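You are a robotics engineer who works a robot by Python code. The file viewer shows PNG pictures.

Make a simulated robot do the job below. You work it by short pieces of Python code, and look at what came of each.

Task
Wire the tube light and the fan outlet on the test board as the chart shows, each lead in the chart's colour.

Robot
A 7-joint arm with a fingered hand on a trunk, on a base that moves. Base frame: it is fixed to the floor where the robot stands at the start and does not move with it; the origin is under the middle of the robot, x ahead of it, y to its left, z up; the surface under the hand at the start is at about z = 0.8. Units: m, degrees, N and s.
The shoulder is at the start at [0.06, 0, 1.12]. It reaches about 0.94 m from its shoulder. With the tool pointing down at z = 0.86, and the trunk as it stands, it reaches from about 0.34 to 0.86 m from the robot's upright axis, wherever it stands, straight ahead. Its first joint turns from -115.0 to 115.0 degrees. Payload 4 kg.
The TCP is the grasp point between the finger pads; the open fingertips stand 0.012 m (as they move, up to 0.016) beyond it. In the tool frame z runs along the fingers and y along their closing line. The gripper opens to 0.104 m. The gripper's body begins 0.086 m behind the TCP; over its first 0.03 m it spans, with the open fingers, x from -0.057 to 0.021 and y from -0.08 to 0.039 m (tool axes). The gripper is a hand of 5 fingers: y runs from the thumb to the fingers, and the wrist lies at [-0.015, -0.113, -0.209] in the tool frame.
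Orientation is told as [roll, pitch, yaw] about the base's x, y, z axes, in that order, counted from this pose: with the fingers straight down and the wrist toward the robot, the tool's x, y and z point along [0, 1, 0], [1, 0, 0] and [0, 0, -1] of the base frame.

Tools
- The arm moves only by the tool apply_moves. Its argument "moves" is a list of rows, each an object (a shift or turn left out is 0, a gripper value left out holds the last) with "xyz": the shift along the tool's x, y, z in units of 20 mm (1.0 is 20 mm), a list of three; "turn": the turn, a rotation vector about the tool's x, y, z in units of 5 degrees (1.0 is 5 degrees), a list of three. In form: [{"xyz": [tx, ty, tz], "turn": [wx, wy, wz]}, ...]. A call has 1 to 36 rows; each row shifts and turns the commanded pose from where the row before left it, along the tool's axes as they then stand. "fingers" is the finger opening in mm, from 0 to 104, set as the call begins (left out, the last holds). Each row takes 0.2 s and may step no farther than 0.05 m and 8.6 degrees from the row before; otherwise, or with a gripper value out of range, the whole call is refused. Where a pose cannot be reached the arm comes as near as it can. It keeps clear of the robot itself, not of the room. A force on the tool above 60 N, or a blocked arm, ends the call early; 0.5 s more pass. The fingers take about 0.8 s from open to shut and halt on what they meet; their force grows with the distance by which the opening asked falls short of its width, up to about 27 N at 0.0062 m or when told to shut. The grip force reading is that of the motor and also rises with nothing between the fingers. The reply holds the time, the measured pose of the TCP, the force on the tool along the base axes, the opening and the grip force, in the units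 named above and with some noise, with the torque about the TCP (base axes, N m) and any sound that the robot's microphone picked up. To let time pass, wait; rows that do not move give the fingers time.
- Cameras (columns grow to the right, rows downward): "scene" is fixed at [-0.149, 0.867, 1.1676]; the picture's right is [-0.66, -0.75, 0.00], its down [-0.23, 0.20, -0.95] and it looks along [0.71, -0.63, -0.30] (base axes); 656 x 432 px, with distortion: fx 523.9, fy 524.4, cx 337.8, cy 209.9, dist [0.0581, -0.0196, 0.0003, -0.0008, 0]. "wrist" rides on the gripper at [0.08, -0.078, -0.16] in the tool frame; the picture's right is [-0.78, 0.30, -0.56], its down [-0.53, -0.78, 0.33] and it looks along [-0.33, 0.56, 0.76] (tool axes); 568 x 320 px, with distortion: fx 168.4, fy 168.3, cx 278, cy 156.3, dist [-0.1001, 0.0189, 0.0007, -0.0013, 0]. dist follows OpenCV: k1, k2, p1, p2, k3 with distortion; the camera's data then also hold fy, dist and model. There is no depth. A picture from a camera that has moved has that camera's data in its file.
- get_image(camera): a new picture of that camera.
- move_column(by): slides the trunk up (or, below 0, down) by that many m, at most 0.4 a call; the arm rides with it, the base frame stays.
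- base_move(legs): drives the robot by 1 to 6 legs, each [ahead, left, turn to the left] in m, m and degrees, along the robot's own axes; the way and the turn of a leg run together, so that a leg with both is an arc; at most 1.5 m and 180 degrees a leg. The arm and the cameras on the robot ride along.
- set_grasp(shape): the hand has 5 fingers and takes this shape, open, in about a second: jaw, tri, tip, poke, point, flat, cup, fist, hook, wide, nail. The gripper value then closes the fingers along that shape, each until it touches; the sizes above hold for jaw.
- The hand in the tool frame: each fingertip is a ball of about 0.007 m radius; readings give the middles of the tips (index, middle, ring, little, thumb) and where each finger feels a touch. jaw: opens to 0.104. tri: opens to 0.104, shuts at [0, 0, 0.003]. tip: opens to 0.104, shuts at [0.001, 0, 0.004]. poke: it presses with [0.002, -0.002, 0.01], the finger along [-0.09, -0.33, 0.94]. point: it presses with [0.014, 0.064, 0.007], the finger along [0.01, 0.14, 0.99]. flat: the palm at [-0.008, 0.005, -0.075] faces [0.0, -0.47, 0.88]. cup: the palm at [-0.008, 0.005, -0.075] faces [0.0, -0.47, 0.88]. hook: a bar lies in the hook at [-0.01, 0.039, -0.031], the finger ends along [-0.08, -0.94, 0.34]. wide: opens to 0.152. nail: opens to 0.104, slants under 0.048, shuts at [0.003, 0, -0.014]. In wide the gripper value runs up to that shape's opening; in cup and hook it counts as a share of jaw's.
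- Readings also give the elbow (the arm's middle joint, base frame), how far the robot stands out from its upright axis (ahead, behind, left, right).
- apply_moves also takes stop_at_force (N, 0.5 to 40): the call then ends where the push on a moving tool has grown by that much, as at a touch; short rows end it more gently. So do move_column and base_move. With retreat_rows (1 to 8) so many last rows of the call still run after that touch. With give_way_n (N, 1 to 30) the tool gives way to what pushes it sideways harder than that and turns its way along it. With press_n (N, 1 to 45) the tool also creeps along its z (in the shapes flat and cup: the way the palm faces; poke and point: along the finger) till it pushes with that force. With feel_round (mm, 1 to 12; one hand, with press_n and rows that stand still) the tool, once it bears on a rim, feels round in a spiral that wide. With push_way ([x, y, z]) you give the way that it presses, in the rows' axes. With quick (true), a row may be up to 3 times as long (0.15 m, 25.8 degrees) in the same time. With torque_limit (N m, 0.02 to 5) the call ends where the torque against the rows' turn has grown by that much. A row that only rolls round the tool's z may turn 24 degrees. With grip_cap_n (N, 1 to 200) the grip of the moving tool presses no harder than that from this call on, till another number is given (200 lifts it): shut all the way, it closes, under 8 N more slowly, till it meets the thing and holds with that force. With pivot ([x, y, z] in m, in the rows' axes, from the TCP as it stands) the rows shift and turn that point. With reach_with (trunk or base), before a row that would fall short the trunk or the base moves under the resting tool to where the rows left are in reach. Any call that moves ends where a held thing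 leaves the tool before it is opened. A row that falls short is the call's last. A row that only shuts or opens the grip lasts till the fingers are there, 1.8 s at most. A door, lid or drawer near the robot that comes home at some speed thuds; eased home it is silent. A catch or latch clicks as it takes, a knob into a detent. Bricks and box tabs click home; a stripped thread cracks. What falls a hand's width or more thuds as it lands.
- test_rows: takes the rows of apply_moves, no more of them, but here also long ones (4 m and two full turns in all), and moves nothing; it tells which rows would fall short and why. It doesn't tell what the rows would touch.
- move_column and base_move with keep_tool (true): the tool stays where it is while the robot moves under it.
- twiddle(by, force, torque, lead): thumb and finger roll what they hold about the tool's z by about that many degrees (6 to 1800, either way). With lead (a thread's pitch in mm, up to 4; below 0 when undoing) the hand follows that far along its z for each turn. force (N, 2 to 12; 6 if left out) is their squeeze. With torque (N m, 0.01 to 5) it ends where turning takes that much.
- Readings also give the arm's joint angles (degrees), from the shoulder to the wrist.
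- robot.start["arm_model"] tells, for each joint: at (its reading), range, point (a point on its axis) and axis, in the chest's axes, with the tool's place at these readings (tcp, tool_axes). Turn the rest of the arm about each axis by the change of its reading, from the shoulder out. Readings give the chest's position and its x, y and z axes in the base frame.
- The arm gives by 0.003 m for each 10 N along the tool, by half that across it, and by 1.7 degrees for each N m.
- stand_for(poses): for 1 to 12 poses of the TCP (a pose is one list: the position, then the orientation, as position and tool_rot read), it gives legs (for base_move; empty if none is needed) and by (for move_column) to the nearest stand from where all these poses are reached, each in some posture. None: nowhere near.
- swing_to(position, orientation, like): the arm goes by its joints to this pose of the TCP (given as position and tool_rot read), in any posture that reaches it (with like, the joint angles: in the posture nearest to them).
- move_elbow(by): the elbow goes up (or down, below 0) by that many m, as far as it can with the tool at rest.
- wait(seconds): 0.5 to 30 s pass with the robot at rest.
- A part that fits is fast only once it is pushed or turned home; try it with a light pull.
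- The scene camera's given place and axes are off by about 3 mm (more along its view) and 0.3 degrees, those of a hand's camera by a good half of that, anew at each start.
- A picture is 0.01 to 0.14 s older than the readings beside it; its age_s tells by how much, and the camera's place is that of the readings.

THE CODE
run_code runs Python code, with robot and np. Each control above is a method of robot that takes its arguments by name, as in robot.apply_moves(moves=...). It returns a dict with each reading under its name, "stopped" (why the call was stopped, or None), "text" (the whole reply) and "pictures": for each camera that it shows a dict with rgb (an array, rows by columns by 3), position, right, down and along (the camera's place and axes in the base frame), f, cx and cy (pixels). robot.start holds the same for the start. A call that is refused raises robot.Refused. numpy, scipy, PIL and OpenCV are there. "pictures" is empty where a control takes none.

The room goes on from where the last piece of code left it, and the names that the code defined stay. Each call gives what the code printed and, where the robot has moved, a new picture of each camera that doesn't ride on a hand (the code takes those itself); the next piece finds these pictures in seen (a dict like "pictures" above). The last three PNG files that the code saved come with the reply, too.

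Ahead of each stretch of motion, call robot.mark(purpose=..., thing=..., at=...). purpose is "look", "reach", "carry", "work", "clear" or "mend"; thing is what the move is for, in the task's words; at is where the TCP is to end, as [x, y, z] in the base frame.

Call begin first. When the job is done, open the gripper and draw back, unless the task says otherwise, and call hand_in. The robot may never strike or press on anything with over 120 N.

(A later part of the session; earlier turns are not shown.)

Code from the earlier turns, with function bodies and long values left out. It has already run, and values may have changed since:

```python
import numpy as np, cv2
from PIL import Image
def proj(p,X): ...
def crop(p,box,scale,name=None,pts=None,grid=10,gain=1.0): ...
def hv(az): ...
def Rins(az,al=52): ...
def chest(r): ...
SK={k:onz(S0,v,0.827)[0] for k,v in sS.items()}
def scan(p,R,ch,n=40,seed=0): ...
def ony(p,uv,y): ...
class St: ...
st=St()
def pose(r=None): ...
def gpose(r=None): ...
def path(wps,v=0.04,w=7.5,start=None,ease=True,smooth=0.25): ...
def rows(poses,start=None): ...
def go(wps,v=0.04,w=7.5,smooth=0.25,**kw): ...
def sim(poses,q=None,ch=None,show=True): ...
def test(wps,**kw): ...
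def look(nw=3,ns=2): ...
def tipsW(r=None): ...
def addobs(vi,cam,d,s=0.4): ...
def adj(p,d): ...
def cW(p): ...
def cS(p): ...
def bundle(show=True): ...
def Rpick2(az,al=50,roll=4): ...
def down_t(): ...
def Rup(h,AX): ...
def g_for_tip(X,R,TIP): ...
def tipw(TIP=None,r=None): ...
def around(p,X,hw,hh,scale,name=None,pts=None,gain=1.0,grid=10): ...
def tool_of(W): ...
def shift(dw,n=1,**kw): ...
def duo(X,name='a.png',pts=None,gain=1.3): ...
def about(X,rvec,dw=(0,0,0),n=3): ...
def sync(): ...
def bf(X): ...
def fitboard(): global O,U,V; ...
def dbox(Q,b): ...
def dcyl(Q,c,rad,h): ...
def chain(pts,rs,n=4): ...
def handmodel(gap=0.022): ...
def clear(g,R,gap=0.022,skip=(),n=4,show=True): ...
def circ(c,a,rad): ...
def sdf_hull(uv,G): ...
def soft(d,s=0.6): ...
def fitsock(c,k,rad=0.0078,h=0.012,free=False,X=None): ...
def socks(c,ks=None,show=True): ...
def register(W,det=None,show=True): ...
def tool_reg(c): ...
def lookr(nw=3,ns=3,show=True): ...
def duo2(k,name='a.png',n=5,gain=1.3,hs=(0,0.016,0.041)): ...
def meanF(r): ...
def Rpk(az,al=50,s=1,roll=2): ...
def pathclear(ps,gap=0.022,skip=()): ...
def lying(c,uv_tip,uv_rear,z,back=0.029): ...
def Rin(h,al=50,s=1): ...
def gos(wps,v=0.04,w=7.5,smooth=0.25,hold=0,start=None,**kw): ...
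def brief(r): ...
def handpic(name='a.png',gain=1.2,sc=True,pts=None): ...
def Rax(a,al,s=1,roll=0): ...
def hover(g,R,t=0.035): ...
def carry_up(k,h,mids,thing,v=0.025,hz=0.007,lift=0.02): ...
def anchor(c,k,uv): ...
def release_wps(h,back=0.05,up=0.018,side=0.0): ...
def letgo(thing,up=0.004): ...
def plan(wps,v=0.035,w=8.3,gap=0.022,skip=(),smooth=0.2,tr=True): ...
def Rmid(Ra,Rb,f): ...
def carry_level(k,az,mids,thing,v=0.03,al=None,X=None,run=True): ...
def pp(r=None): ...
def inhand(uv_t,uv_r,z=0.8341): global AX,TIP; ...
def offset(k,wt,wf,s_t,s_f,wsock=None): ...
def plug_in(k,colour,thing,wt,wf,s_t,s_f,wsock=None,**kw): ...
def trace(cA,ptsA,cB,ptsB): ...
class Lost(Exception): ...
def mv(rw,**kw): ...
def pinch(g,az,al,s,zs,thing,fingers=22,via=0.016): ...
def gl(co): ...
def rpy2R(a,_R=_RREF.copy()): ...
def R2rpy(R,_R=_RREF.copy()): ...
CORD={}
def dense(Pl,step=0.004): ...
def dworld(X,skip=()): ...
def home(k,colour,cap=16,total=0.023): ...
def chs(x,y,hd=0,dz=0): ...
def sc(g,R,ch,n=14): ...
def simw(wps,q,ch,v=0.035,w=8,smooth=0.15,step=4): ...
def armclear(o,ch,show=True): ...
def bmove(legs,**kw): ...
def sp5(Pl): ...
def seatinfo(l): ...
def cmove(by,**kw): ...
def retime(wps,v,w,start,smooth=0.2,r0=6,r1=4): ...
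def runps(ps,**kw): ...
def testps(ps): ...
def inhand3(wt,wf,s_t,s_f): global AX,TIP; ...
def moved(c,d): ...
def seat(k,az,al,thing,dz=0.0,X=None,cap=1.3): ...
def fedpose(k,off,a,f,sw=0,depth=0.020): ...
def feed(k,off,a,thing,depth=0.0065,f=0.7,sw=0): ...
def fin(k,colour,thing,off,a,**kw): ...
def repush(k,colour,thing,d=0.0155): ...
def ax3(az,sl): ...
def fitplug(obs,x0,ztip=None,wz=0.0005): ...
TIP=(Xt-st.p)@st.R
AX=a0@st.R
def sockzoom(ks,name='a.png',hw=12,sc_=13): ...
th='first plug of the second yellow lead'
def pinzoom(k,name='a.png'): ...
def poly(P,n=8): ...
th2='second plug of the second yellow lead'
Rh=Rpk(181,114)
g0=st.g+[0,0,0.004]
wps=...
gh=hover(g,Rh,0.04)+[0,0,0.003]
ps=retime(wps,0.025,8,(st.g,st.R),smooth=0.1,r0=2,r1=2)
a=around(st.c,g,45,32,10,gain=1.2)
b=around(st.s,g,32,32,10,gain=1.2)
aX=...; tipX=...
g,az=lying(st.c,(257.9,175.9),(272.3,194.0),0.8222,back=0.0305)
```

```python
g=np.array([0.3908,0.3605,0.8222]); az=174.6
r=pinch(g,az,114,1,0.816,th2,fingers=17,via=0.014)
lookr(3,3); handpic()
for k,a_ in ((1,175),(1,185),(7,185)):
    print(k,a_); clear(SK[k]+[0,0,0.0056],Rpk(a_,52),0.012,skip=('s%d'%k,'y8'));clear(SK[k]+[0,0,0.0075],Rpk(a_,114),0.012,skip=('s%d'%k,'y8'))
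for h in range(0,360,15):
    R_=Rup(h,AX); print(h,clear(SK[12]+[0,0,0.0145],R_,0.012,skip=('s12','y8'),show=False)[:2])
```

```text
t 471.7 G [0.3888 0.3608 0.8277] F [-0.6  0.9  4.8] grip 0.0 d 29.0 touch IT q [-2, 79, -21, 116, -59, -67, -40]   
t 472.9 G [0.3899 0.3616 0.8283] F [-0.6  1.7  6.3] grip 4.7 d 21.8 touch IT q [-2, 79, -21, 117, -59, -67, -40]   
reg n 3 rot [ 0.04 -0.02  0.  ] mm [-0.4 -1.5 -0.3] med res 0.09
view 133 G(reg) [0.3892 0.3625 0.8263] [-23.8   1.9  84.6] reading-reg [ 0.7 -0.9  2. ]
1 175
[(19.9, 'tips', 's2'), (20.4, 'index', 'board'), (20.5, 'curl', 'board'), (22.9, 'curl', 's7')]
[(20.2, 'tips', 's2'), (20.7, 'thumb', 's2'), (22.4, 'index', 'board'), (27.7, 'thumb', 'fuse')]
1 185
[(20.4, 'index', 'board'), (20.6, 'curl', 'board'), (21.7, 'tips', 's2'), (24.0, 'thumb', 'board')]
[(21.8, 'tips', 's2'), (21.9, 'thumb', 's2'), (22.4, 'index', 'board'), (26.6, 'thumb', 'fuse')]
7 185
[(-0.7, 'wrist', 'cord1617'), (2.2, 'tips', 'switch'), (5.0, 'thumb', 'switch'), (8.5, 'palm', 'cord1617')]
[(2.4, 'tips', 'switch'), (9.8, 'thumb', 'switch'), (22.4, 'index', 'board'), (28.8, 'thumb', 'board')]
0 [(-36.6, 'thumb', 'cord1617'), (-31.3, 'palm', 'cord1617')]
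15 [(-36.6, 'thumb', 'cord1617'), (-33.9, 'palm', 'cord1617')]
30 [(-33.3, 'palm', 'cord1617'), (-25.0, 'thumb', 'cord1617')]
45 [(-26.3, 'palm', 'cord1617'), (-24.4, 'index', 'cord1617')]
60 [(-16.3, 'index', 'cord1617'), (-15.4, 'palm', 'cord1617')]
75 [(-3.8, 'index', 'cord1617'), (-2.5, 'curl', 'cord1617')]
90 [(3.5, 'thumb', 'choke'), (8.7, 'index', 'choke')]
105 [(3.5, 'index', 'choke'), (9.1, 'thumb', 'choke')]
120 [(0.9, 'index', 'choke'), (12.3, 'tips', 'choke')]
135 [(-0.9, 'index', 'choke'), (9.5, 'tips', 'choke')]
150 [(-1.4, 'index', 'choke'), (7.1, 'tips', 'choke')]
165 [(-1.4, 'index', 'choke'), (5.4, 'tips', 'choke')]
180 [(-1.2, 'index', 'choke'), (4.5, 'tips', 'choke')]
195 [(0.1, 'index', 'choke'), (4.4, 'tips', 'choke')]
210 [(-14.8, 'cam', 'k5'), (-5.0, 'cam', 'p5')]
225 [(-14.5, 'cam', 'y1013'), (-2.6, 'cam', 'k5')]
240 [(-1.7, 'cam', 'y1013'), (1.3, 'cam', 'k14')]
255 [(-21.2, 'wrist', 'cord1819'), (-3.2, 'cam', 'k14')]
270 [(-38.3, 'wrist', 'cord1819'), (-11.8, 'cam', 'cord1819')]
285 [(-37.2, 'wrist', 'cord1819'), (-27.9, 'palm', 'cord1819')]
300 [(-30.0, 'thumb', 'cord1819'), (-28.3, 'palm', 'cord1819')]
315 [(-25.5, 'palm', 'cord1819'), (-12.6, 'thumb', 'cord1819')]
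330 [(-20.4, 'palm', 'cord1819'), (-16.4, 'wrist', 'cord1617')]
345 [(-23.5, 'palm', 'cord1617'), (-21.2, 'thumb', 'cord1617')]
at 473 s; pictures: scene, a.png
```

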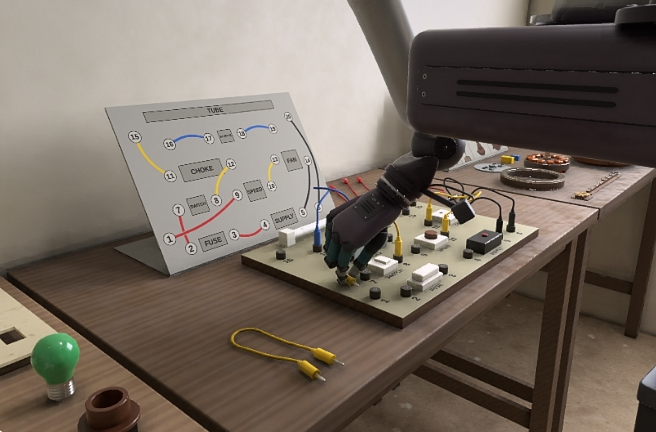

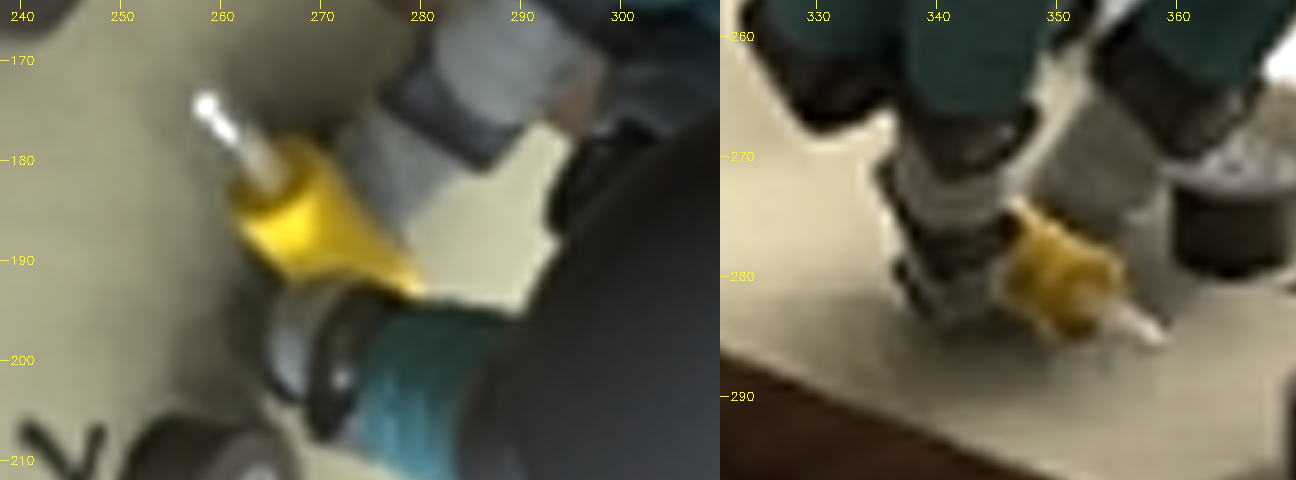

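```python
print(st.r['text'])
seatinfo(st.r); seatinfo(st.log[-2])
for l in st.log[-2:]:
    p_,R_=pose(l); p_=p_+(st.g-gpose()[0])
    print([None if t is None else np.round(p_+R_@np.array(t),4) for t in l['touch']]); print(np.round(p_+np.array(l['fingertips'])@R_.T,4))
```

```text
t: 472.9
position: [0.3888, 0.361, 0.8319]
tool_rot: [-23.9, 1.8, 84.6]
wrist_force: [-0.1, 1.8, 5.9]
mean force: [-0.61, 1.74, 6.34]
wrist_torque: [0.11, -0.02, 0.0]
finger_gap: 0.0003
grasp_force: 4.7
shape: tip
fingertips: [[0.0008, 0.009, 0.0049], [-0.0093, -0.0041, -0.0492], [-0.0246, -0.0068, -0.058], [-0.0357, -0.0077, -0.0644], [0.0001, -0.0128, 0.0023]]
touch: [[0.0029, 0.0089, 0.01], -, -, -, [0.0014, -0.007, 0.0061]]
joint angles: [-1.7, 79.3, -20.8, 116.6, -58.9, -66.7, -40.2]
elbow: [0.4033, 0.3741, 1.3483]
joints allow a turn about the tool's z of: [120.0, -200.0]
trunk travel left (down, up): [-0.865, 0.125]
robot x, y, heading: [0.0001, 0.3681, 0.1]
stands out: [0.469, 0.276, 0.276, 0.276]
chest position: [0.0011, 0.3649, 1.2848]
chest axes: [[1.0, 0.0, -0.0012], [0.0, 1.0, -0.0007], [0.0012, 0.0007, 1.0]]
472.9 touch dz [np.float64(-5.5), np.float64(-4.2)] d 21.8 gap 0.0003 F 6.34 grip 4.7 Gz 0.8283
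471.7 touch dz [np.float64(-9.4), np.float64(-0.8)] d 29.0 gap 0.0174 F 4.8 grip 0.0 Gz 0.8277
[array([0.3902, 0.3767, 0.8162]), None, None, None, array([0.3849, 0.3373, 0.8276])]
[[0.3896 0.3749 0.8256]
 [0.3766 0.3596 0.8761]
 [0.3873 0.3568 0.8903]
 [0.3948 0.3551 0.8999]
 [0.3868 0.3461 0.8284]]
[array([0.3903, 0.3703, 0.8194]), None, None, None, array([0.3886, 0.3547, 0.824 ])]
[[0.3902 0.3706 0.8249]
 [0.3765 0.3604 0.8788]
 [0.3866 0.3572 0.8931]
 [0.3941 0.3559 0.9035]
 [0.3877 0.349  0.8282]]
at 473 s; pictures: none, as the robot has not moved
```

```python
X=SK[1]; Rs=Rpk(180,114)
robot.mark(purpose='carry',thing=th2+' to socket 1 to seat it',at=[float(X[0]),float(X[1]),0.85])
st.g=st.g-[0,0,0.0015]
gos([(st.g+[0,0,0.012],st.R)],v=0.005)
seatinfo(st.r)
d=st.r['fingertips'][0][1]-st.r['fingertips'][4][1]
if d>0.018:
    gos([(st.g+[-0.012,0,0.012],st.R),(X+[0.008,0,0.022],Rs),(X+[0,0,0.018],Rs)],v=0.012,smooth=0.1)
lookr(3,3); handpic(); seatinfo(st.r)
```

```text
t 474.2 G [0.3894 0.3606 0.8382] F [ 0.3 -0.6  0. ] grip 2.7 d 22.5 touch IT q [-2, 78, -21, 118, -60, -66, -40]   
474.2 touch dz [np.float64(-0.3), np.float64(-3.5)] d 22.5 gap 0.0059 F 0.0 grip 2.7 Gz 0.8382
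t 476.0 G [0.329  0.3611 0.8468] F [ 0.1 -0.2  0.1] grip 2.9 d 22.5 touch IT q [0, 80, -23, 125, -62, -72, -51]   
reg n 2 rot [ 0.02 -0.03  0.01] mm [-0.7 -0.4 -0.2] med res 0.15
view 134 G(reg) [0.3284 0.3612 0.8449] [-24.1   2.1  89.8] reading-reg [ 0.5 -0.1  1.9]
476.0 touch dz [np.float64(-1.7), np.float64(-3.0)] d 22.5 gap 0.0062 F 0.1 grip 2.9 Gz 0.8468
at 476 s; pictures: scene, a.png
```

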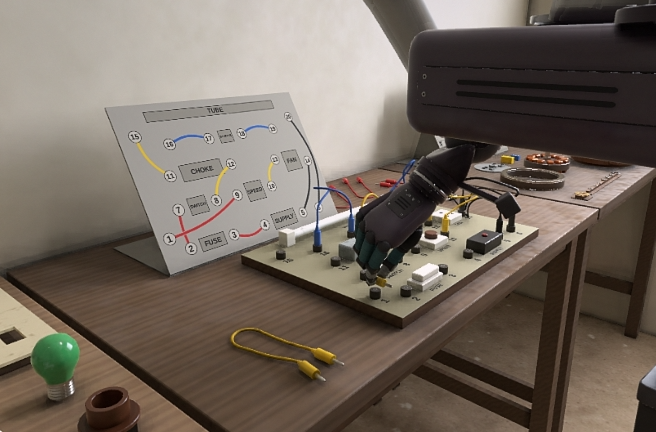

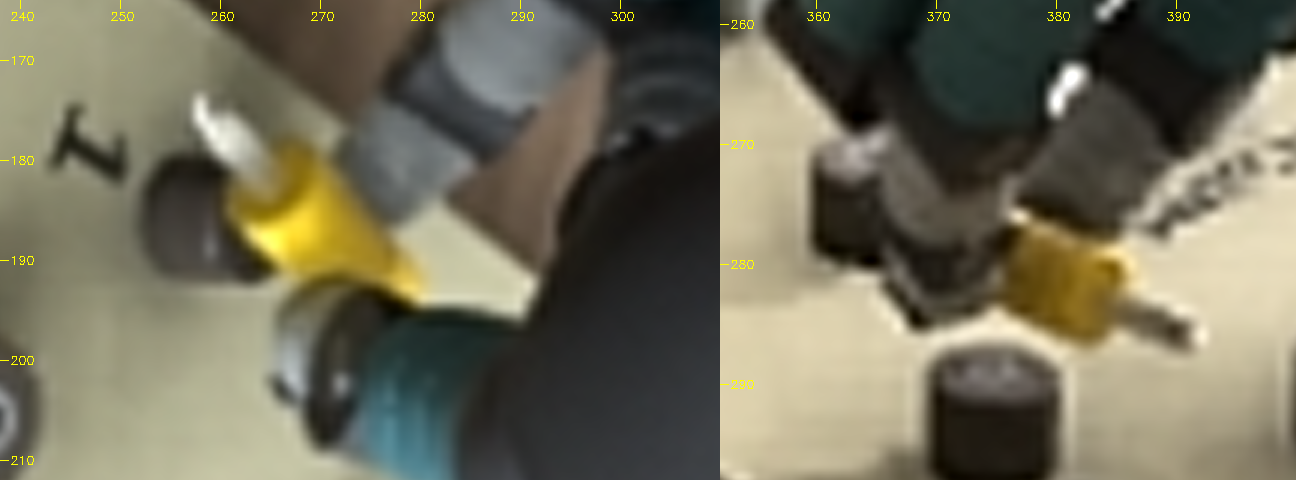

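```python
seat(1,180,52,th2,dz=-0.0002)
```

```text
t 477.0 G [0.3284 0.3649 0.8386] F [-0.3 -1.   4.8] grip 3.5 d 21.6 touch IT q [0, 81, -22, 124, -60, -72, -51]   
t 479.6 G [0.3287 0.3636 0.8344] F [ 0.1 -0.5  0.4] grip 1.5 d 20.4 touch IT q [-10, 89, -31, 85, -114, -80, 44]   
register: few sockets []
view 135 G(reg) [0.3288 0.3654 0.8337] [37.9  2.1 90.3] reading-reg [-0.1 -1.8  0.7]
pinch above the plug axis, mm: -0.5 pp [0.001  0.0001 0.0033]
479.6 touch dz [np.float64(-0.8), np.float64(-1.5)] d 20.4 gap 0.0039 F 0.41 grip 1.5 Gz 0.8344
at 480 s; pictures: scene, a.png
```

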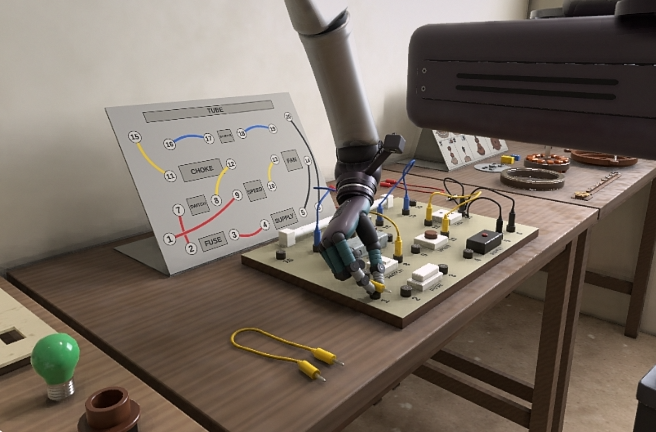

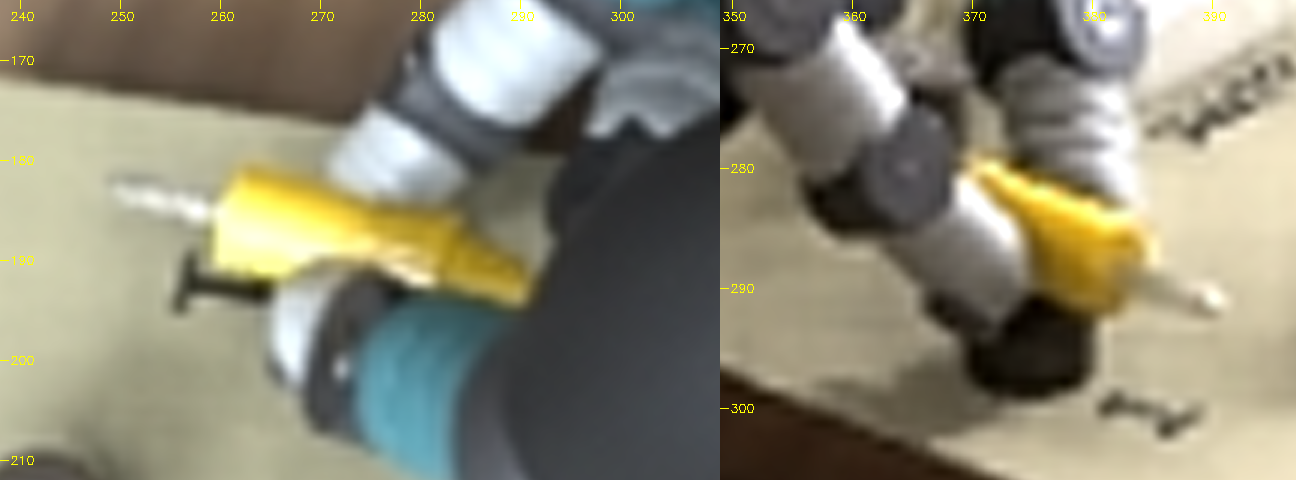

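```python
mv([{'xyz':[0,0,0]}],fingers=0,grip_cap_n=8)
inhand((249.0,182.6),(282.3,190.0))
del CORD['y8']
for h in (186,190,194,198):
    Ri=Rup(h,AX); gi=g_for_tip(SK[12]+[0,0,0.007],Ri,TIP); print(h,np.round(gi,4)); clear(gi-[0,0,0.023],Ri,0.009,skip=('s12',),n=6)
Ri=Rup(192,AX); gi=g_for_tip(SK[12]+[0,0,0.007],Ri,TIP)
wps=[(st.g+[0,0,0.02],st.R),(np.array([0.335,0.335,0.885]),Rmid(st.R,Ri,0.4)),(np.array([0.345,0.25,0.905]),Rmid(st.R,Ri,0.72)),(np.array([0.385,0.185,0.905]),Rmid(st.R,Ri,0.9)),(np.array([0.45,0.172,0.895]),Ri),(gi+[0,0,0.012],Ri),(gi,Ri)]
ps=retime(wps,0.022,7,(st.g,st.R),smooth=0.12,r0=3,r1=3); o=sim(ps); pathclear(ps[3:],0.012,skip=('s12',)); armclear(o,chest(st.r)); testps(ps)
```

```text
t 480.3 G [0.3286 0.3638 0.8343] F [0.2 0.1 0.7] grip 3.7 d 17.0 touch IT q [-10, 89, -31, 85, -114, -80, 44]   
TIP [ 0.0252 -0.0011  0.0225] AX [ 0.7868 -0.0446  0.6156] len 0.040603419582505094
186 [0.4729 0.1806 0.8662]
[(0.3, 'index', 'choke'), (5.4, 'tips', 'choke'), (19.1, 'curl', 'choke'), (23.2, 'thumb', 'knob'), (23.3, 'cam', 'supply'), (27.1, 'index', 'p8')]
190 [0.4728 0.1806 0.8662]
[(0.7, 'index', 'choke'), (5.3, 'tips', 'choke'), (19.2, 'curl', 'choke'), (20.5, 'cam', 'supply'), (24.3, 'thumb', 'knob'), (27.2, 'index', 'board')]
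194 [0.4728 0.1806 0.8662]
[(1.2, 'index', 'choke'), (5.3, 'tips', 'choke'), (18.4, 'cam', 'supply'), (19.4, 'curl', 'choke'), (19.7, 'cam', 'p5'), (23.8, 'cam', 'k5')]
198 [0.4728 0.1806 0.8662]
[(1.8, 'index', 'choke'), (5.4, 'tips', 'choke'), (6.5, 'cam', 'p5'), (9.7, 'cam', 'k5'), (17.4, 'cam', 'supply'), (19.6, 'curl', 'choke')]
sim n 22 end [ 36.  83. -17.  83. -97. -81. -50.   0.] min [ -11.   70.  -32.   83. -114.  -84.  -53.    0.] max [ 36.  89. -17. 114. -96. -68.  44.   0.]
path clearance [(18.1, 'tips', 'choke', 18), (20.9, 'tips', 'choke', 17), (27.9, 'tips', 's1', 0)]
arm clearance [(49, 'cord1617', 0), (61, 'cord1617', 1), (69, 'k5', 21)] elbow end [0.341 0.16  1.329]
every row is in reach
at 480 s; pictures: scene
```

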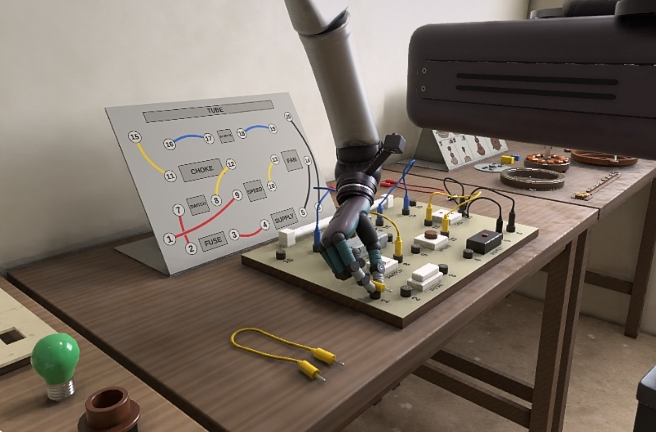

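```python
lookr(4,3); handpic(); print(st.r['text'])
```

```text
register: few sockets []
view 136 G(reg) [0.3287 0.3656 0.8336] [37.9  2.1 90.3] reading-reg [-0.  -1.8  0.6]
t: 480.3
position: [0.3313, 0.3631, 0.8369]
tool_rot: [37.8, 2.1, 90.2]
wrist_force: [-0.4, -0.1, 1.0]
mean force: [0.24, 0.08, 0.74]
wrist_torque: [-0.05, -0.01, -0.02]
finger_gap: 0.0045
grasp_force: 3.7
shape: tip
fingertips: [[0.002, 0.0071, 0.0039], [-0.0082, -0.004, -0.0532], [-0.0251, -0.0068, -0.06], [-0.0368, -0.0069, -0.0664], [0.0004, -0.0099, 0.0036]]
touch: [[0.0011, 0.0049, 0.0043], -, -, -, [0.0002, -0.007, 0.0027]]
joint angles: [-10.5, 88.9, -31.4, 85.3, -114.4, -79.8, 43.6]
elbow: [0.4048, 0.429, 1.297]
joints allow a turn about the tool's z of: [110.0, -250.0]
trunk travel left (down, up): [-0.865, 0.125]
robot x, y, heading: [0.0001, 0.3681, 0.1]
stands out: [0.534, 0.276, 0.276, 0.276]
chest position: [0.001, 0.3648, 1.2889]
chest axes: [[1.0, 0.0, -0.0018], [0.0, 1.0, -0.0007], [0.0018, 0.0007, 1.0]]
at 480 s; pictures: a.png
```

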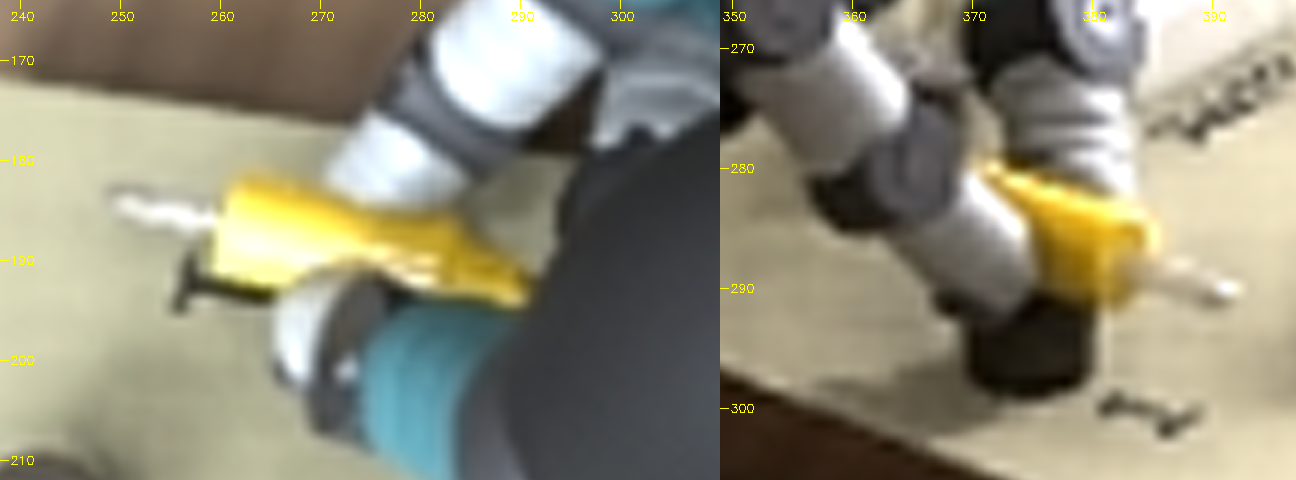

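```python
r=robot.wait(seconds=0.5); st.r=r; brief(r); print(r['fingertips'][0],r['fingertips'][4],r['touch'],r['finger_gap'])
lookr(4,3); handpic()
```

```text
t 480.8 G [0.3286 0.3637 0.8343] F [-0.   0.   0.8] grip 3.6 d 17.0 touch IT q [-10, 89, -31, 85, -114, -80, 44]   
[0.002, 0.0071, 0.0039] [0.0004, -0.0099, 0.0036] [[0.0006, 0.0055, 0.0042], None, None, None, [0.0004, -0.007, 0.0025]] 0.0045
register: few sockets []
view 137 G(reg) [0.3287 0.3656 0.8335] [37.9  2.1 90.3] reading-reg [-0.1 -1.9  0.8]
at 481 s; pictures: scene, a.png
```

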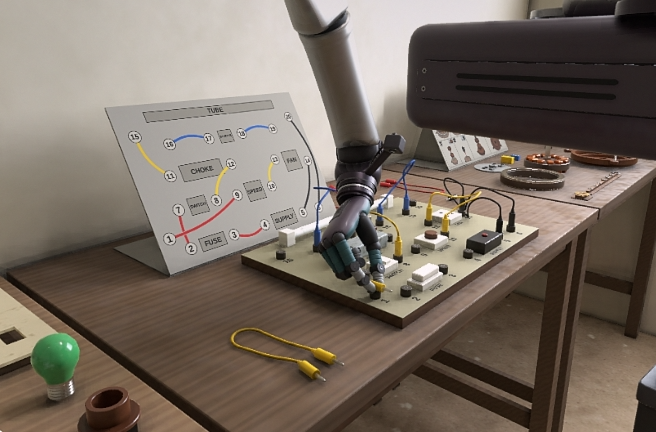

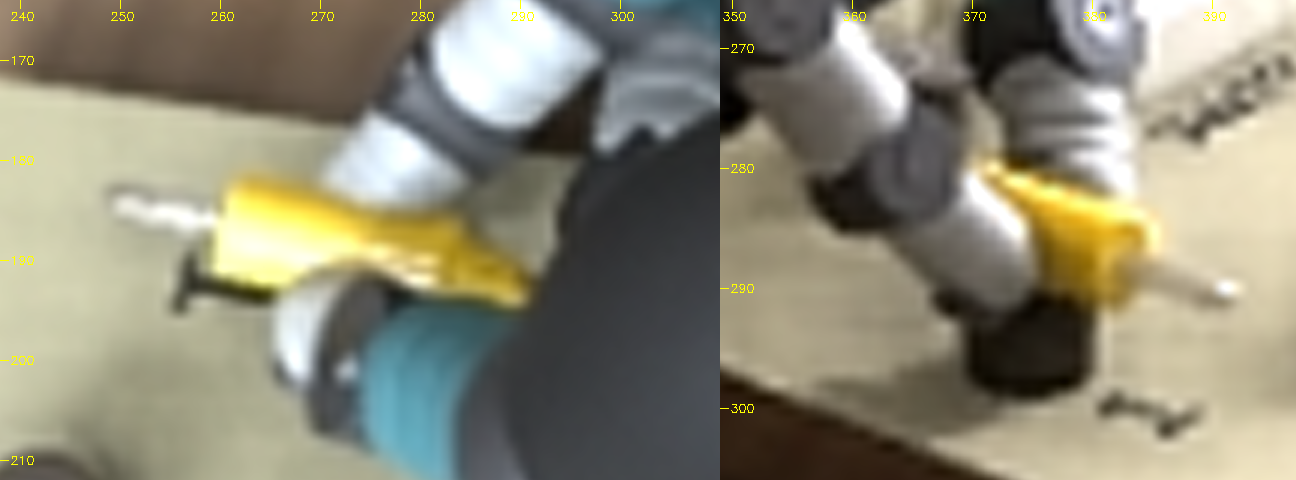

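```python
for l in st.log:
    try:
        f=np.array(l['fingertips']); 
        if l['touch'][0] is not None and l['touch'][4] is not None and l['grasp_force']>3: print(l['t'],'d %.1f'%((f[0,1]-f[4,1])*1000),'grip',l['grasp_force'],'gap',l['finger_gap'],np.round(gpose(l)[0],3),'snap' if 'snap' in l['text'] else '')
    except Exception as e: pass
```

```text
10.7 d 15.6 grip 26.9 gap 0.0055 [ 0.453 -0.126  0.809] 
16.1 d 20.2 grip 7.2 gap 0.0048 [ 0.452 -0.125  0.809] 
23.1 d 18.2 grip 5.3 gap 0.0044 [0.556 0.034 0.854] 
40.4 d 21.4 grip 4.8 gap 0.0053 [0.572 0.005 0.828] 
41.8 d 22.1 grip 5.1 gap 0.0038 [0.571 0.004 0.85 ] 
44.1 d 21.5 grip 4.6 gap 0.004 [0.558 0.036 0.847] 
45.5 d 21.5 grip 5.5 gap 0.0042 [0.558 0.034 0.841] 
46.6 d 21.5 grip 4.4 gap 0.004 [0.557 0.033 0.838] 
47.7 d 21.1 grip 4.7 gap 0.0043 [0.557 0.033 0.838] 
49.8 d 21.0 grip 4.8 gap 0.0043 [0.558 0.033 0.837] 
51.8 d 20.5 grip 12.2 gap 0.0038 [0.557 0.033 0.836] 
55.7 d 21.3 grip 12.3 gap 0.0039 [0.558 0.033 0.864] 
56.8 d 21.9 grip 12.1 gap 0.0039 [0.559 0.032 0.865] 
57.6 d 21.9 grip 11.9 gap 0.004 [0.56  0.032 0.862] 
58.5 d 21.9 grip 12.1 gap 0.004 [0.559 0.031 0.858] 
59.5 d 21.1 grip 11.8 gap 0.0045 [0.559 0.033 0.856] 
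60.5 d 21.1 grip 11.8 gap 0.0041 [0.56  0.032 0.854] 
61.6 d 21.1 grip 11.8 gap 0.0041 [0.559 0.033 0.852] 
62.6 d 21.1 grip 11.6 gap 0.0041 [0.558 0.033 0.849] 
63.6 d 20.7 grip 22.7 gap 0.0041 [0.557 0.031 0.848] 
64.4 d 20.7 grip 22.2 gap 0.0041 [0.558 0.032 0.843] snap
65.3 d 20.2 grip 21.8 gap 0.0041 [0.559 0.033 0.842] 
66.4 d 19.6 grip 22.5 gap 0.0035 [0.557 0.032 0.841] 
67.3 d 19.6 grip 21.7 gap 0.0035 [0.557 0.032 0.841] 
75.1 d 20.5 grip 4.7 gap 0.0005 [ 0.571 -0.086  0.81 ] 
77.6 d 19.1 grip 4.8 gap 0.0005 [ 0.471 -0.048  0.847] 
78.6 d 19.1 grip 5.1 gap 0.0006 [ 0.472 -0.047  0.839] 
81.8 d 18.2 grip 11.8 gap 0.0005 [ 0.472 -0.048  0.834] 
85.6 d 2.5 grip 12.2 gap 0.0005 [ 0.486 -0.003  0.886] 
89.4 d 2.5 grip 12.3 gap 0.0005 [0.416 0.002 0.828] 
98.8 d 21.3 grip 6.6 gap 0.0091 [0.431 0.003 0.827] 
102.1 d 21.3 grip 6.2 gap 0.009 [0.544 0.129 0.867] 
104.0 d 22.1 grip 6.1 gap 0.009 [0.545 0.129 0.856] 
105.8 d 20.0 grip 16.2 gap 0.0083 [0.544 0.13  0.843] snap
119.0 d 21.2 grip 3.5 gap 0.0021 [ 0.46  -0.269  0.822] 
123.5 d 21.1 grip 3.5 gap 0.0024 [0.48  0.053 0.838] 
128.2 d 22.2 grip 6.2 gap 0.0067 [0.482 0.054 0.836] 
132.4 d 22.0 grip 6.3 gap 0.0067 [0.479 0.054 0.867] 
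134.0 d 21.6 grip 6.1 gap 0.0071 [0.478 0.055 0.853] 
135.9 d 21.2 grip 15.9 gap 0.005 [0.478 0.056 0.841] snap
144.5 d 8.1 grip 4.0 gap 0.0 [ 0.504 -0.096  0.81 ] 
158.0 d 20.5 grip 5.4 gap 0.0001 [ 0.553 -0.09   0.811] 
184.0 d 21.1 grip 4.7 gap 0.0057 [ 0.493 -0.132  0.809] 
185.2 d 21.1 grip 4.6 gap 0.0057 [ 0.494 -0.132  0.821] 
187.0 d 21.1 grip 5.0 gap 0.0057 [ 0.471 -0.048  0.846] 
188.0 d 21.1 grip 5.0 gap 0.0058 [ 0.474 -0.05   0.839] 
190.2 d 22.9 grip 6.7 gap 0.004 [ 0.473 -0.051  0.837] 
193.6 d 22.1 grip 6.7 gap 0.0039 [ 0.362 -0.027  0.932] 
196.5 d 20.0 grip 6.3 gap 0.0039 [0.414 0.088 0.869] 
198.2 d 20.0 grip 5.9 gap 0.0039 [0.412 0.085 0.857] 
199.9 d 18.7 grip 16.0 gap 0.0045 [0.41  0.086 0.846] 
200.8 d 18.2 grip 16.1 gap 0.0039 [0.41  0.085 0.845] 
204.9 d 19.1 grip 16.1 gap 0.0042 [0.413 0.086 0.856] 
206.6 d 19.7 grip 15.9 gap 0.0042 [0.413 0.087 0.846] snap
216.1 d 21.2 grip 5.7 gap 0.0071 [ 0.581 -0.193  0.809] 
217.5 d 22.0 grip 3.6 gap 0.0052 [ 0.581 -0.191  0.82 ] 
219.8 d 20.9 grip 3.4 gap 0.0051 [ 0.468 -0.046  0.847] 
221.2 d 20.2 grip 5.2 gap 0.0053 [ 0.476 -0.048  0.838] 
223.6 d 21.8 grip 6.3 gap 0.0051 [ 0.475 -0.048  0.836] 
237.1 d 21.9 grip 5.7 gap 0.0044 [ 0.471 -0.047  0.856] 
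238.3 d 20.5 grip 16.4 gap 0.0037 [ 0.47  -0.047  0.856] 
240.7 d 19.9 grip 15.9 gap 0.0042 [ 0.465 -0.043  0.851] 
256.7 d 10.5 grip 16.3 gap 0.0038 [ 0.465 -0.035  0.848] 
273.8 d 19.8 grip 15.7 gap 0.0098 [ 0.471 -0.047  0.857] 
275.8 d 19.5 grip 16.0 gap 0.0097 [ 0.472 -0.046  0.847] 
277.0 d 20.1 grip 15.9 gap 0.0092 [ 0.474 -0.045  0.842] snap
283.5 d 21.5 grip 4.8 gap 0.0035 [ 0.438 -0.157  0.81 ] 
284.7 d 21.5 grip 5.2 gap 0.0032 [ 0.439 -0.157  0.82 ] 
286.6 d 22.4 grip 5.3 gap 0.0047 [ 0.347 -0.038  0.847] 
288.0 d 22.4 grip 5.0 gap 0.0041 [ 0.351 -0.036  0.839] 
290.2 d 20.8 grip 6.3 gap 0.0057 [ 0.35  -0.036  0.835] 
293.3 d 19.9 grip 6.2 gap 0.0059 [0.343 0.017 0.867] 
295.1 d 20.8 grip 6.2 gap 0.005 [0.342 0.018 0.856] 
295.8 d 19.3 grip 16.0 gap 0.0048 [0.342 0.018 0.856] 
298.0 d 19.4 grip 15.9 gap 0.0049 [0.343 0.016 0.842] snap
309.7 d 22.1 grip 5.2 gap 0.0036 [0.504 0.501 0.809] 
311.0 d 22.1 grip 4.6 gap 0.0032 [0.505 0.501 0.82 ] 
316.8 d 22.1 grip 7.1 gap 0.0056 [0.537 0.38  0.837] 
320.8 d 22.1 grip 7.1 gap 0.0053 [0.538 0.378 0.835] 
323.6 d 22.1 grip 3.4 gap 0.0055 [0.387 0.505 1.021] 
328.7 d 21.9 grip 3.3 gap 0.0055 [0.387 0.503 1.3  ] 
346.7 d 21.9 grip 3.4 gap 0.0057 [ 0.348 -0.037  0.87 ] 
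348.9 d 20.9 grip 7.5 gap 0.0046 [ 0.348 -0.037  0.857] 
349.8 d 20.3 grip 8.0 gap 0.0024 [ 0.347 -0.037  0.856] 
352.0 d 19.7 grip 16.2 gap 0.0036 [ 0.346 -0.036  0.841] snap
370.9 d 21.8 grip 5.0 gap 0.006 [0.682 0.599 0.808] 
376.4 d 21.1 grip 3.1 gap 0.0049 [0.382 0.33  0.845] 
378.1 d 20.3 grip 4.7 gap 0.0059 [0.381 0.334 0.839] 
387.0 d 17.9 grip 3.5 gap 0.0044 [0.524 0.314 0.855] 
387.8 d 15.4 grip 7.2 gap 0.001 [0.524 0.314 0.856] 
389.7 d 15.1 grip 15.4 gap 0.0014 [0.524 0.314 0.843] 
392.8 d 19.4 grip 15.4 gap 0.0086 [0.521 0.312 0.854] 
394.5 d 19.6 grip 16.1 gap 0.0084 [0.52  0.312 0.843] snap
417.8 d 22.3 grip 5.9 gap 0.0077 [0.567 0.431 0.819] 
423.1 d 19.9 grip 8.0 gap 0.0064 [0.535 0.221 0.868] 
424.8 d 19.9 grip 7.7 gap 0.0064 [0.537 0.22  0.855] 
427.6 d 13.8 grip 16.2 gap 0.0017 [0.534 0.221 0.854] 
429.6 d 14.4 grip 15.4 gap 0.0017 [0.534 0.221 0.84 ] snap
437.4 d 20.1 grip 5.3 gap 0.0062 [0.458 0.602 0.809] 
439.5 d 22.3 grip 5.1 gap 0.0052 [0.459 0.602 0.809] 
440.8 d 22.3 grip 5.0 gap 0.0047 [0.46  0.601 0.819] 
443.7 d 22.1 grip 4.4 gap 0.0059 [0.382 0.333 0.848] 
445.2 d 22.1 grip 5.4 gap 0.0069 [0.382 0.332 0.838] 
447.7 d 21.9 grip 8.1 gap 0.0076 [0.385 0.332 0.835] 
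452.0 d 21.9 grip 8.2 gap 0.0075 [0.461 0.174 0.981] 
455.3 d 21.9 grip 7.8 gap 0.0075 [0.405 0.277 1.06 ] 
458.6 d 21.9 grip 8.1 gap 0.0075 [0.405 0.274 0.947] 
462.1 d 21.9 grip 8.0 gap 0.0075 [0.396 0.241 0.867] 
464.0 d 21.5 grip 8.0 gap 0.0075 [0.395 0.244 0.857] 
464.6 d 20.5 grip 16.5 gap 0.0063 [0.394 0.244 0.858] 
466.6 d 18.6 grip 15.5 gap 0.0048 [0.393 0.241 0.845] snap
472.9 d 21.8 grip 4.7 gap 0.0003 [0.39  0.362 0.828] 
477.0 d 21.6 grip 3.5 gap 0.0067 [0.328 0.365 0.839] 
480.3 d 17.0 grip 3.7 gap 0.0045 [0.329 0.364 0.834]
at 481 s; pictures: none, as the robot has not moved
```

```python
inhand3((249.2,183.8),(260.8,186.3),(391.8,290.2),(383.2,287.6))
inhand((249.2,183.8),(282.5,190.3),z=0.8348)
Ri=Rup(193,AX); gi=g_for_tip(SK[12]+[0,0,0.007],Ri,TIP)
wps=[(st.g+[0,0,0.02],st.R),(np.array([0.335,0.335,0.885]),Rmid(st.R,Ri,0.4)),(np.array([0.345,0.25,0.905]),Rmid(st.R,Ri,0.72)),(np.array([0.385,0.185,0.905]),Rmid(st.R,Ri,0.9)),(np.array([0.45,0.172,0.895]),Ri),(gi+[0,0,0.012],Ri),(gi,Ri)]
ps=retime(wps,0.018,6,(st.g,st.R),smooth=0.12,r0=3,r1=3); o=sim(ps); pathclear(ps[3:],0.012,skip=('s12',))
robot.mark(purpose='carry',thing=th2+' to socket 12',at=[float(x) for x in gi])
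if testps(ps):
    runps(ps); duo2(12,hs=(0,0.007,0.023,0.048))
```

```text
res [array([-0.96,  0.4 ]), array([-0.85, -0.03])] [array([-0.5 ,  0.22]), array([-0.43, -0.04])] tip [ 0.0258 -0.0043  0.0199] axis [ 0.813  -0.1006  0.5735] from pinch [ 0.83   -0.1666  0.5322] len 0.014488967015359445 al 54.80119263174039 57.33212313021123
TIP [ 0.025  -0.0029  0.0213] AX [ 0.7856 -0.0728  0.6145] len 0.03994831873201113
sim n 25 end [ 37.  84. -16.  81. -99. -81. -49.   0.] min [ -11.   71.  -32.   81. -114.  -84.  -51.    0.] max [ 37.  89. -16. 113. -97. -69.  44.   0.]
path clearance [(17.3, 'tips', 'choke', 21), (19.9, 'tips', 'choke', 20), (25.7, 'tips', 's1', 0)]
every row is in reach
t 486.8 G [0.4732 0.181  0.867 ] F [ 0.   0.2 -0.7] grip 3.6 d 17.0 touch IT q [32, 85, -23, 83, -93, -87, -50]   
register: few sockets []
view 138 G(reg) [0.4745 0.1821 0.8651] [-52.1  -4.2 102.7] reading-reg [-1.2 -1.1  1.9]
at 487 s; pictures: scene, a.png
```

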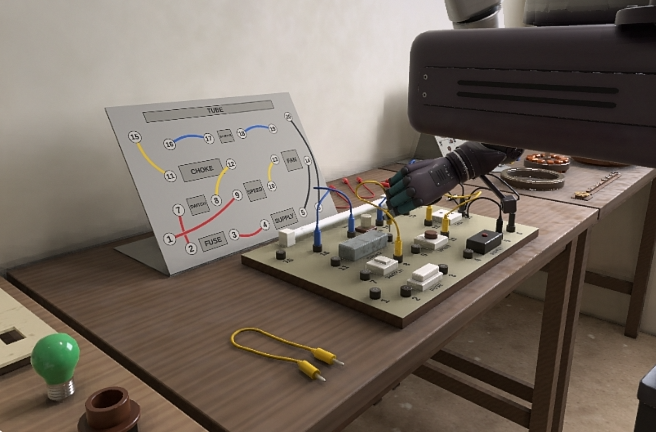

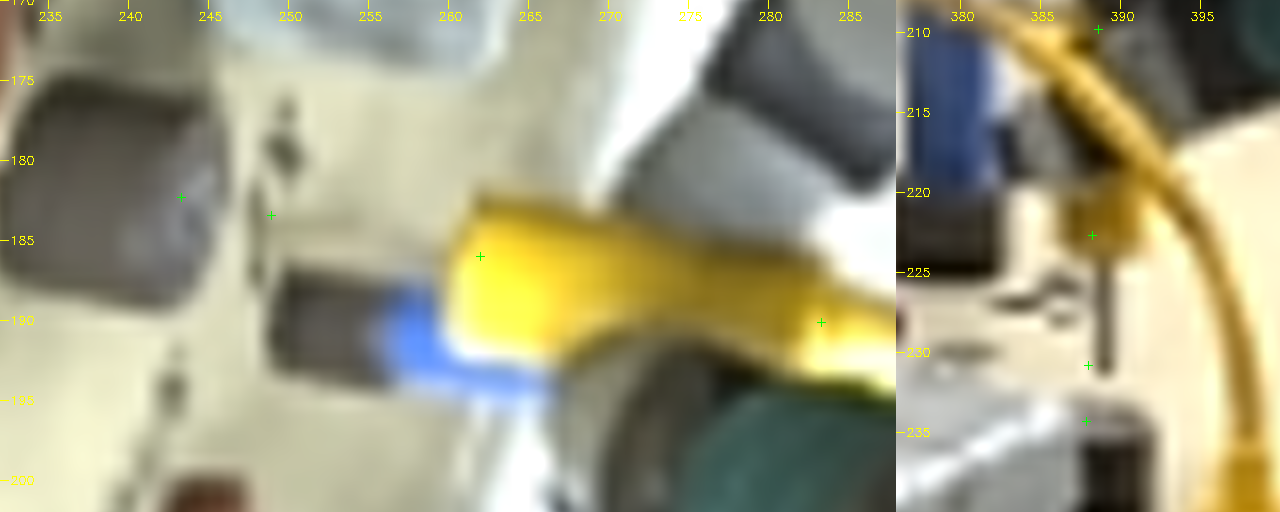

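```python
pinzoom(12)
print(proj(st.c,st.p+st.R@TIP),proj(st.c,st.p+st.R@(TIP-AX*0.016)))
crop(st.s,(340,160,540,260),7,'b.png',grid=10,gain=1.1)
```

```text
[[248.7785 183.7161]] [[261.8073 186.2909]]
at 487 s; pictures: a.png, b.png
```

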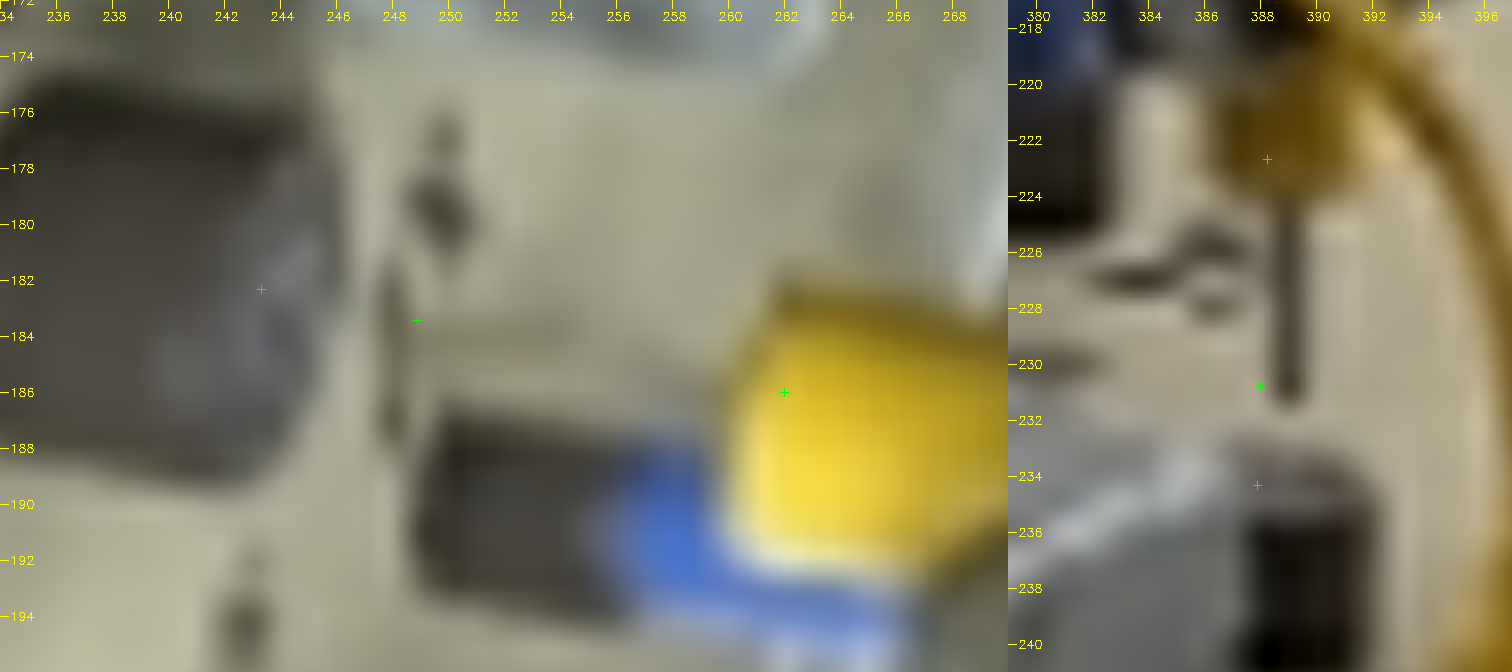

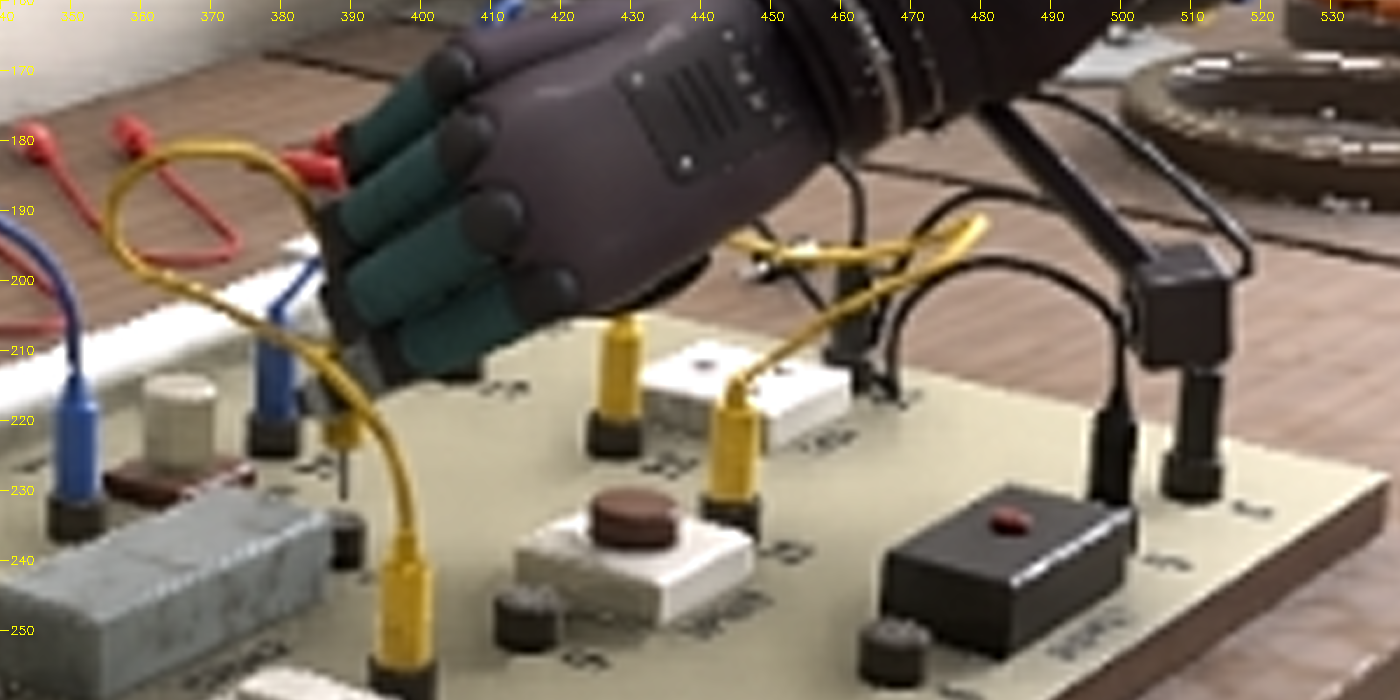

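```python
off,a=offset(12,(249.0,185.0),(261.7,187.2),(389.0,231.5),(388.9,223.5),wsock=(243.5,182.8))
for f in (0,0.5,1.0): 
    for sw in (0,3): print(f,sw,np.round(fedpose(12,off,a,f,sw,0.0165)[0]-SK[12],4)); clear(*fedpose(12,off,a,f,sw,0.0165),gap=0.005,skip=('s12',),n=5)
```

```text
tip mm [-0.7 -1.7  6.5] [array([-0.84, -0.47]), array([-0.13, -0.59])] lean [0.9 1.8] len 15.5
0 0 [0.0026 0.0037 0.0139]
[(0.0, 'index', 'choke'), (4.5, 'tips', 'choke'), (14.3, 'cam', 'supply'), (18.4, 'curl', 'choke'), (23.0, 'cam', 'p5')]
0 3 [0.0024 0.0038 0.0139]
[(0.3, 'index', 'choke'), (4.4, 'tips', 'choke'), (12.7, 'cam', 'p5'), (13.4, 'cam', 'supply'), (16.9, 'cam', 'k5')]
0.5 0 [0.0024 0.0032 0.014 ]
[(0.5, 'index', 'choke'), (5.0, 'tips', 'choke'), (11.2, 'cam', 'supply'), (18.7, 'curl', 'choke'), (22.0, 'cam', 'p5')]
0.5 3 [0.0022 0.0033 0.014 ]
[(0.9, 'index', 'choke'), (4.9, 'tips', 'choke'), (10.1, 'cam', 'supply'), (11.4, 'cam', 'p5'), (15.9, 'cam', 'k5')]
1.0 0 [0.0021 0.0027 0.014 ]
[(1.0, 'index', 'choke'), (5.5, 'tips', 'choke'), (8.2, 'cam', 'supply'), (19.0, 'curl', 'choke'), (21.2, 'cam', 'p5')]
1.0 3 [0.002  0.0028 0.014 ]
[(1.4, 'index', 'choke'), (5.4, 'tips', 'choke'), (6.9, 'cam', 'supply'), (10.4, 'cam', 'p5'), (14.7, 'cam', 'k5')]
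at 487 s; pictures: none, as the robot has not moved
```

```python
r=feed(12,off,a,th2,f=0.7); F=meanF(r)
if F[2]<5.0 and np.hypot(F[0],F[1])<2.5: r=home(12,'yellow',total=0.0205)
duo2(12,hs=(0,0.025),gain=1.1); print(st.plugged)
```

```text
t 489.0 G [0.4739 0.1825 0.8545] F [-0.2  0.3  3.1] grip 7.8 d 16.6 touch IT q [32, 87, -22, 81, -92, -87, -50]   
t 489.6 G [0.4739 0.1828 0.8544] F [-0.3  0.1  3.3] grip 16.3 d 14.6 touch IT q [32, 87, -22, 81, -92, -87, -50]   
t 491.5 G [0.4716 0.182  0.8435] F [-2.4 -1.5 13.4] grip 15.9 d 12.7 touch IT q [33, 88, -22, 79, -92, -87, -50]   
register: few sockets []
view 139 G(reg) [0.4732 0.1825 0.8424] [-52.4  -4.5 102.7] reading-reg [-1.5 -0.6  1.1]
{19: 'blue', 18: 'blue', 13: 'yellow', 10: 'yellow', 14: 'black', 5: 'black', 6: 'black', 16: 'blue', 17: 'blue', 8: 'yellow'}
at 492 s; pictures: scene, a.png
```

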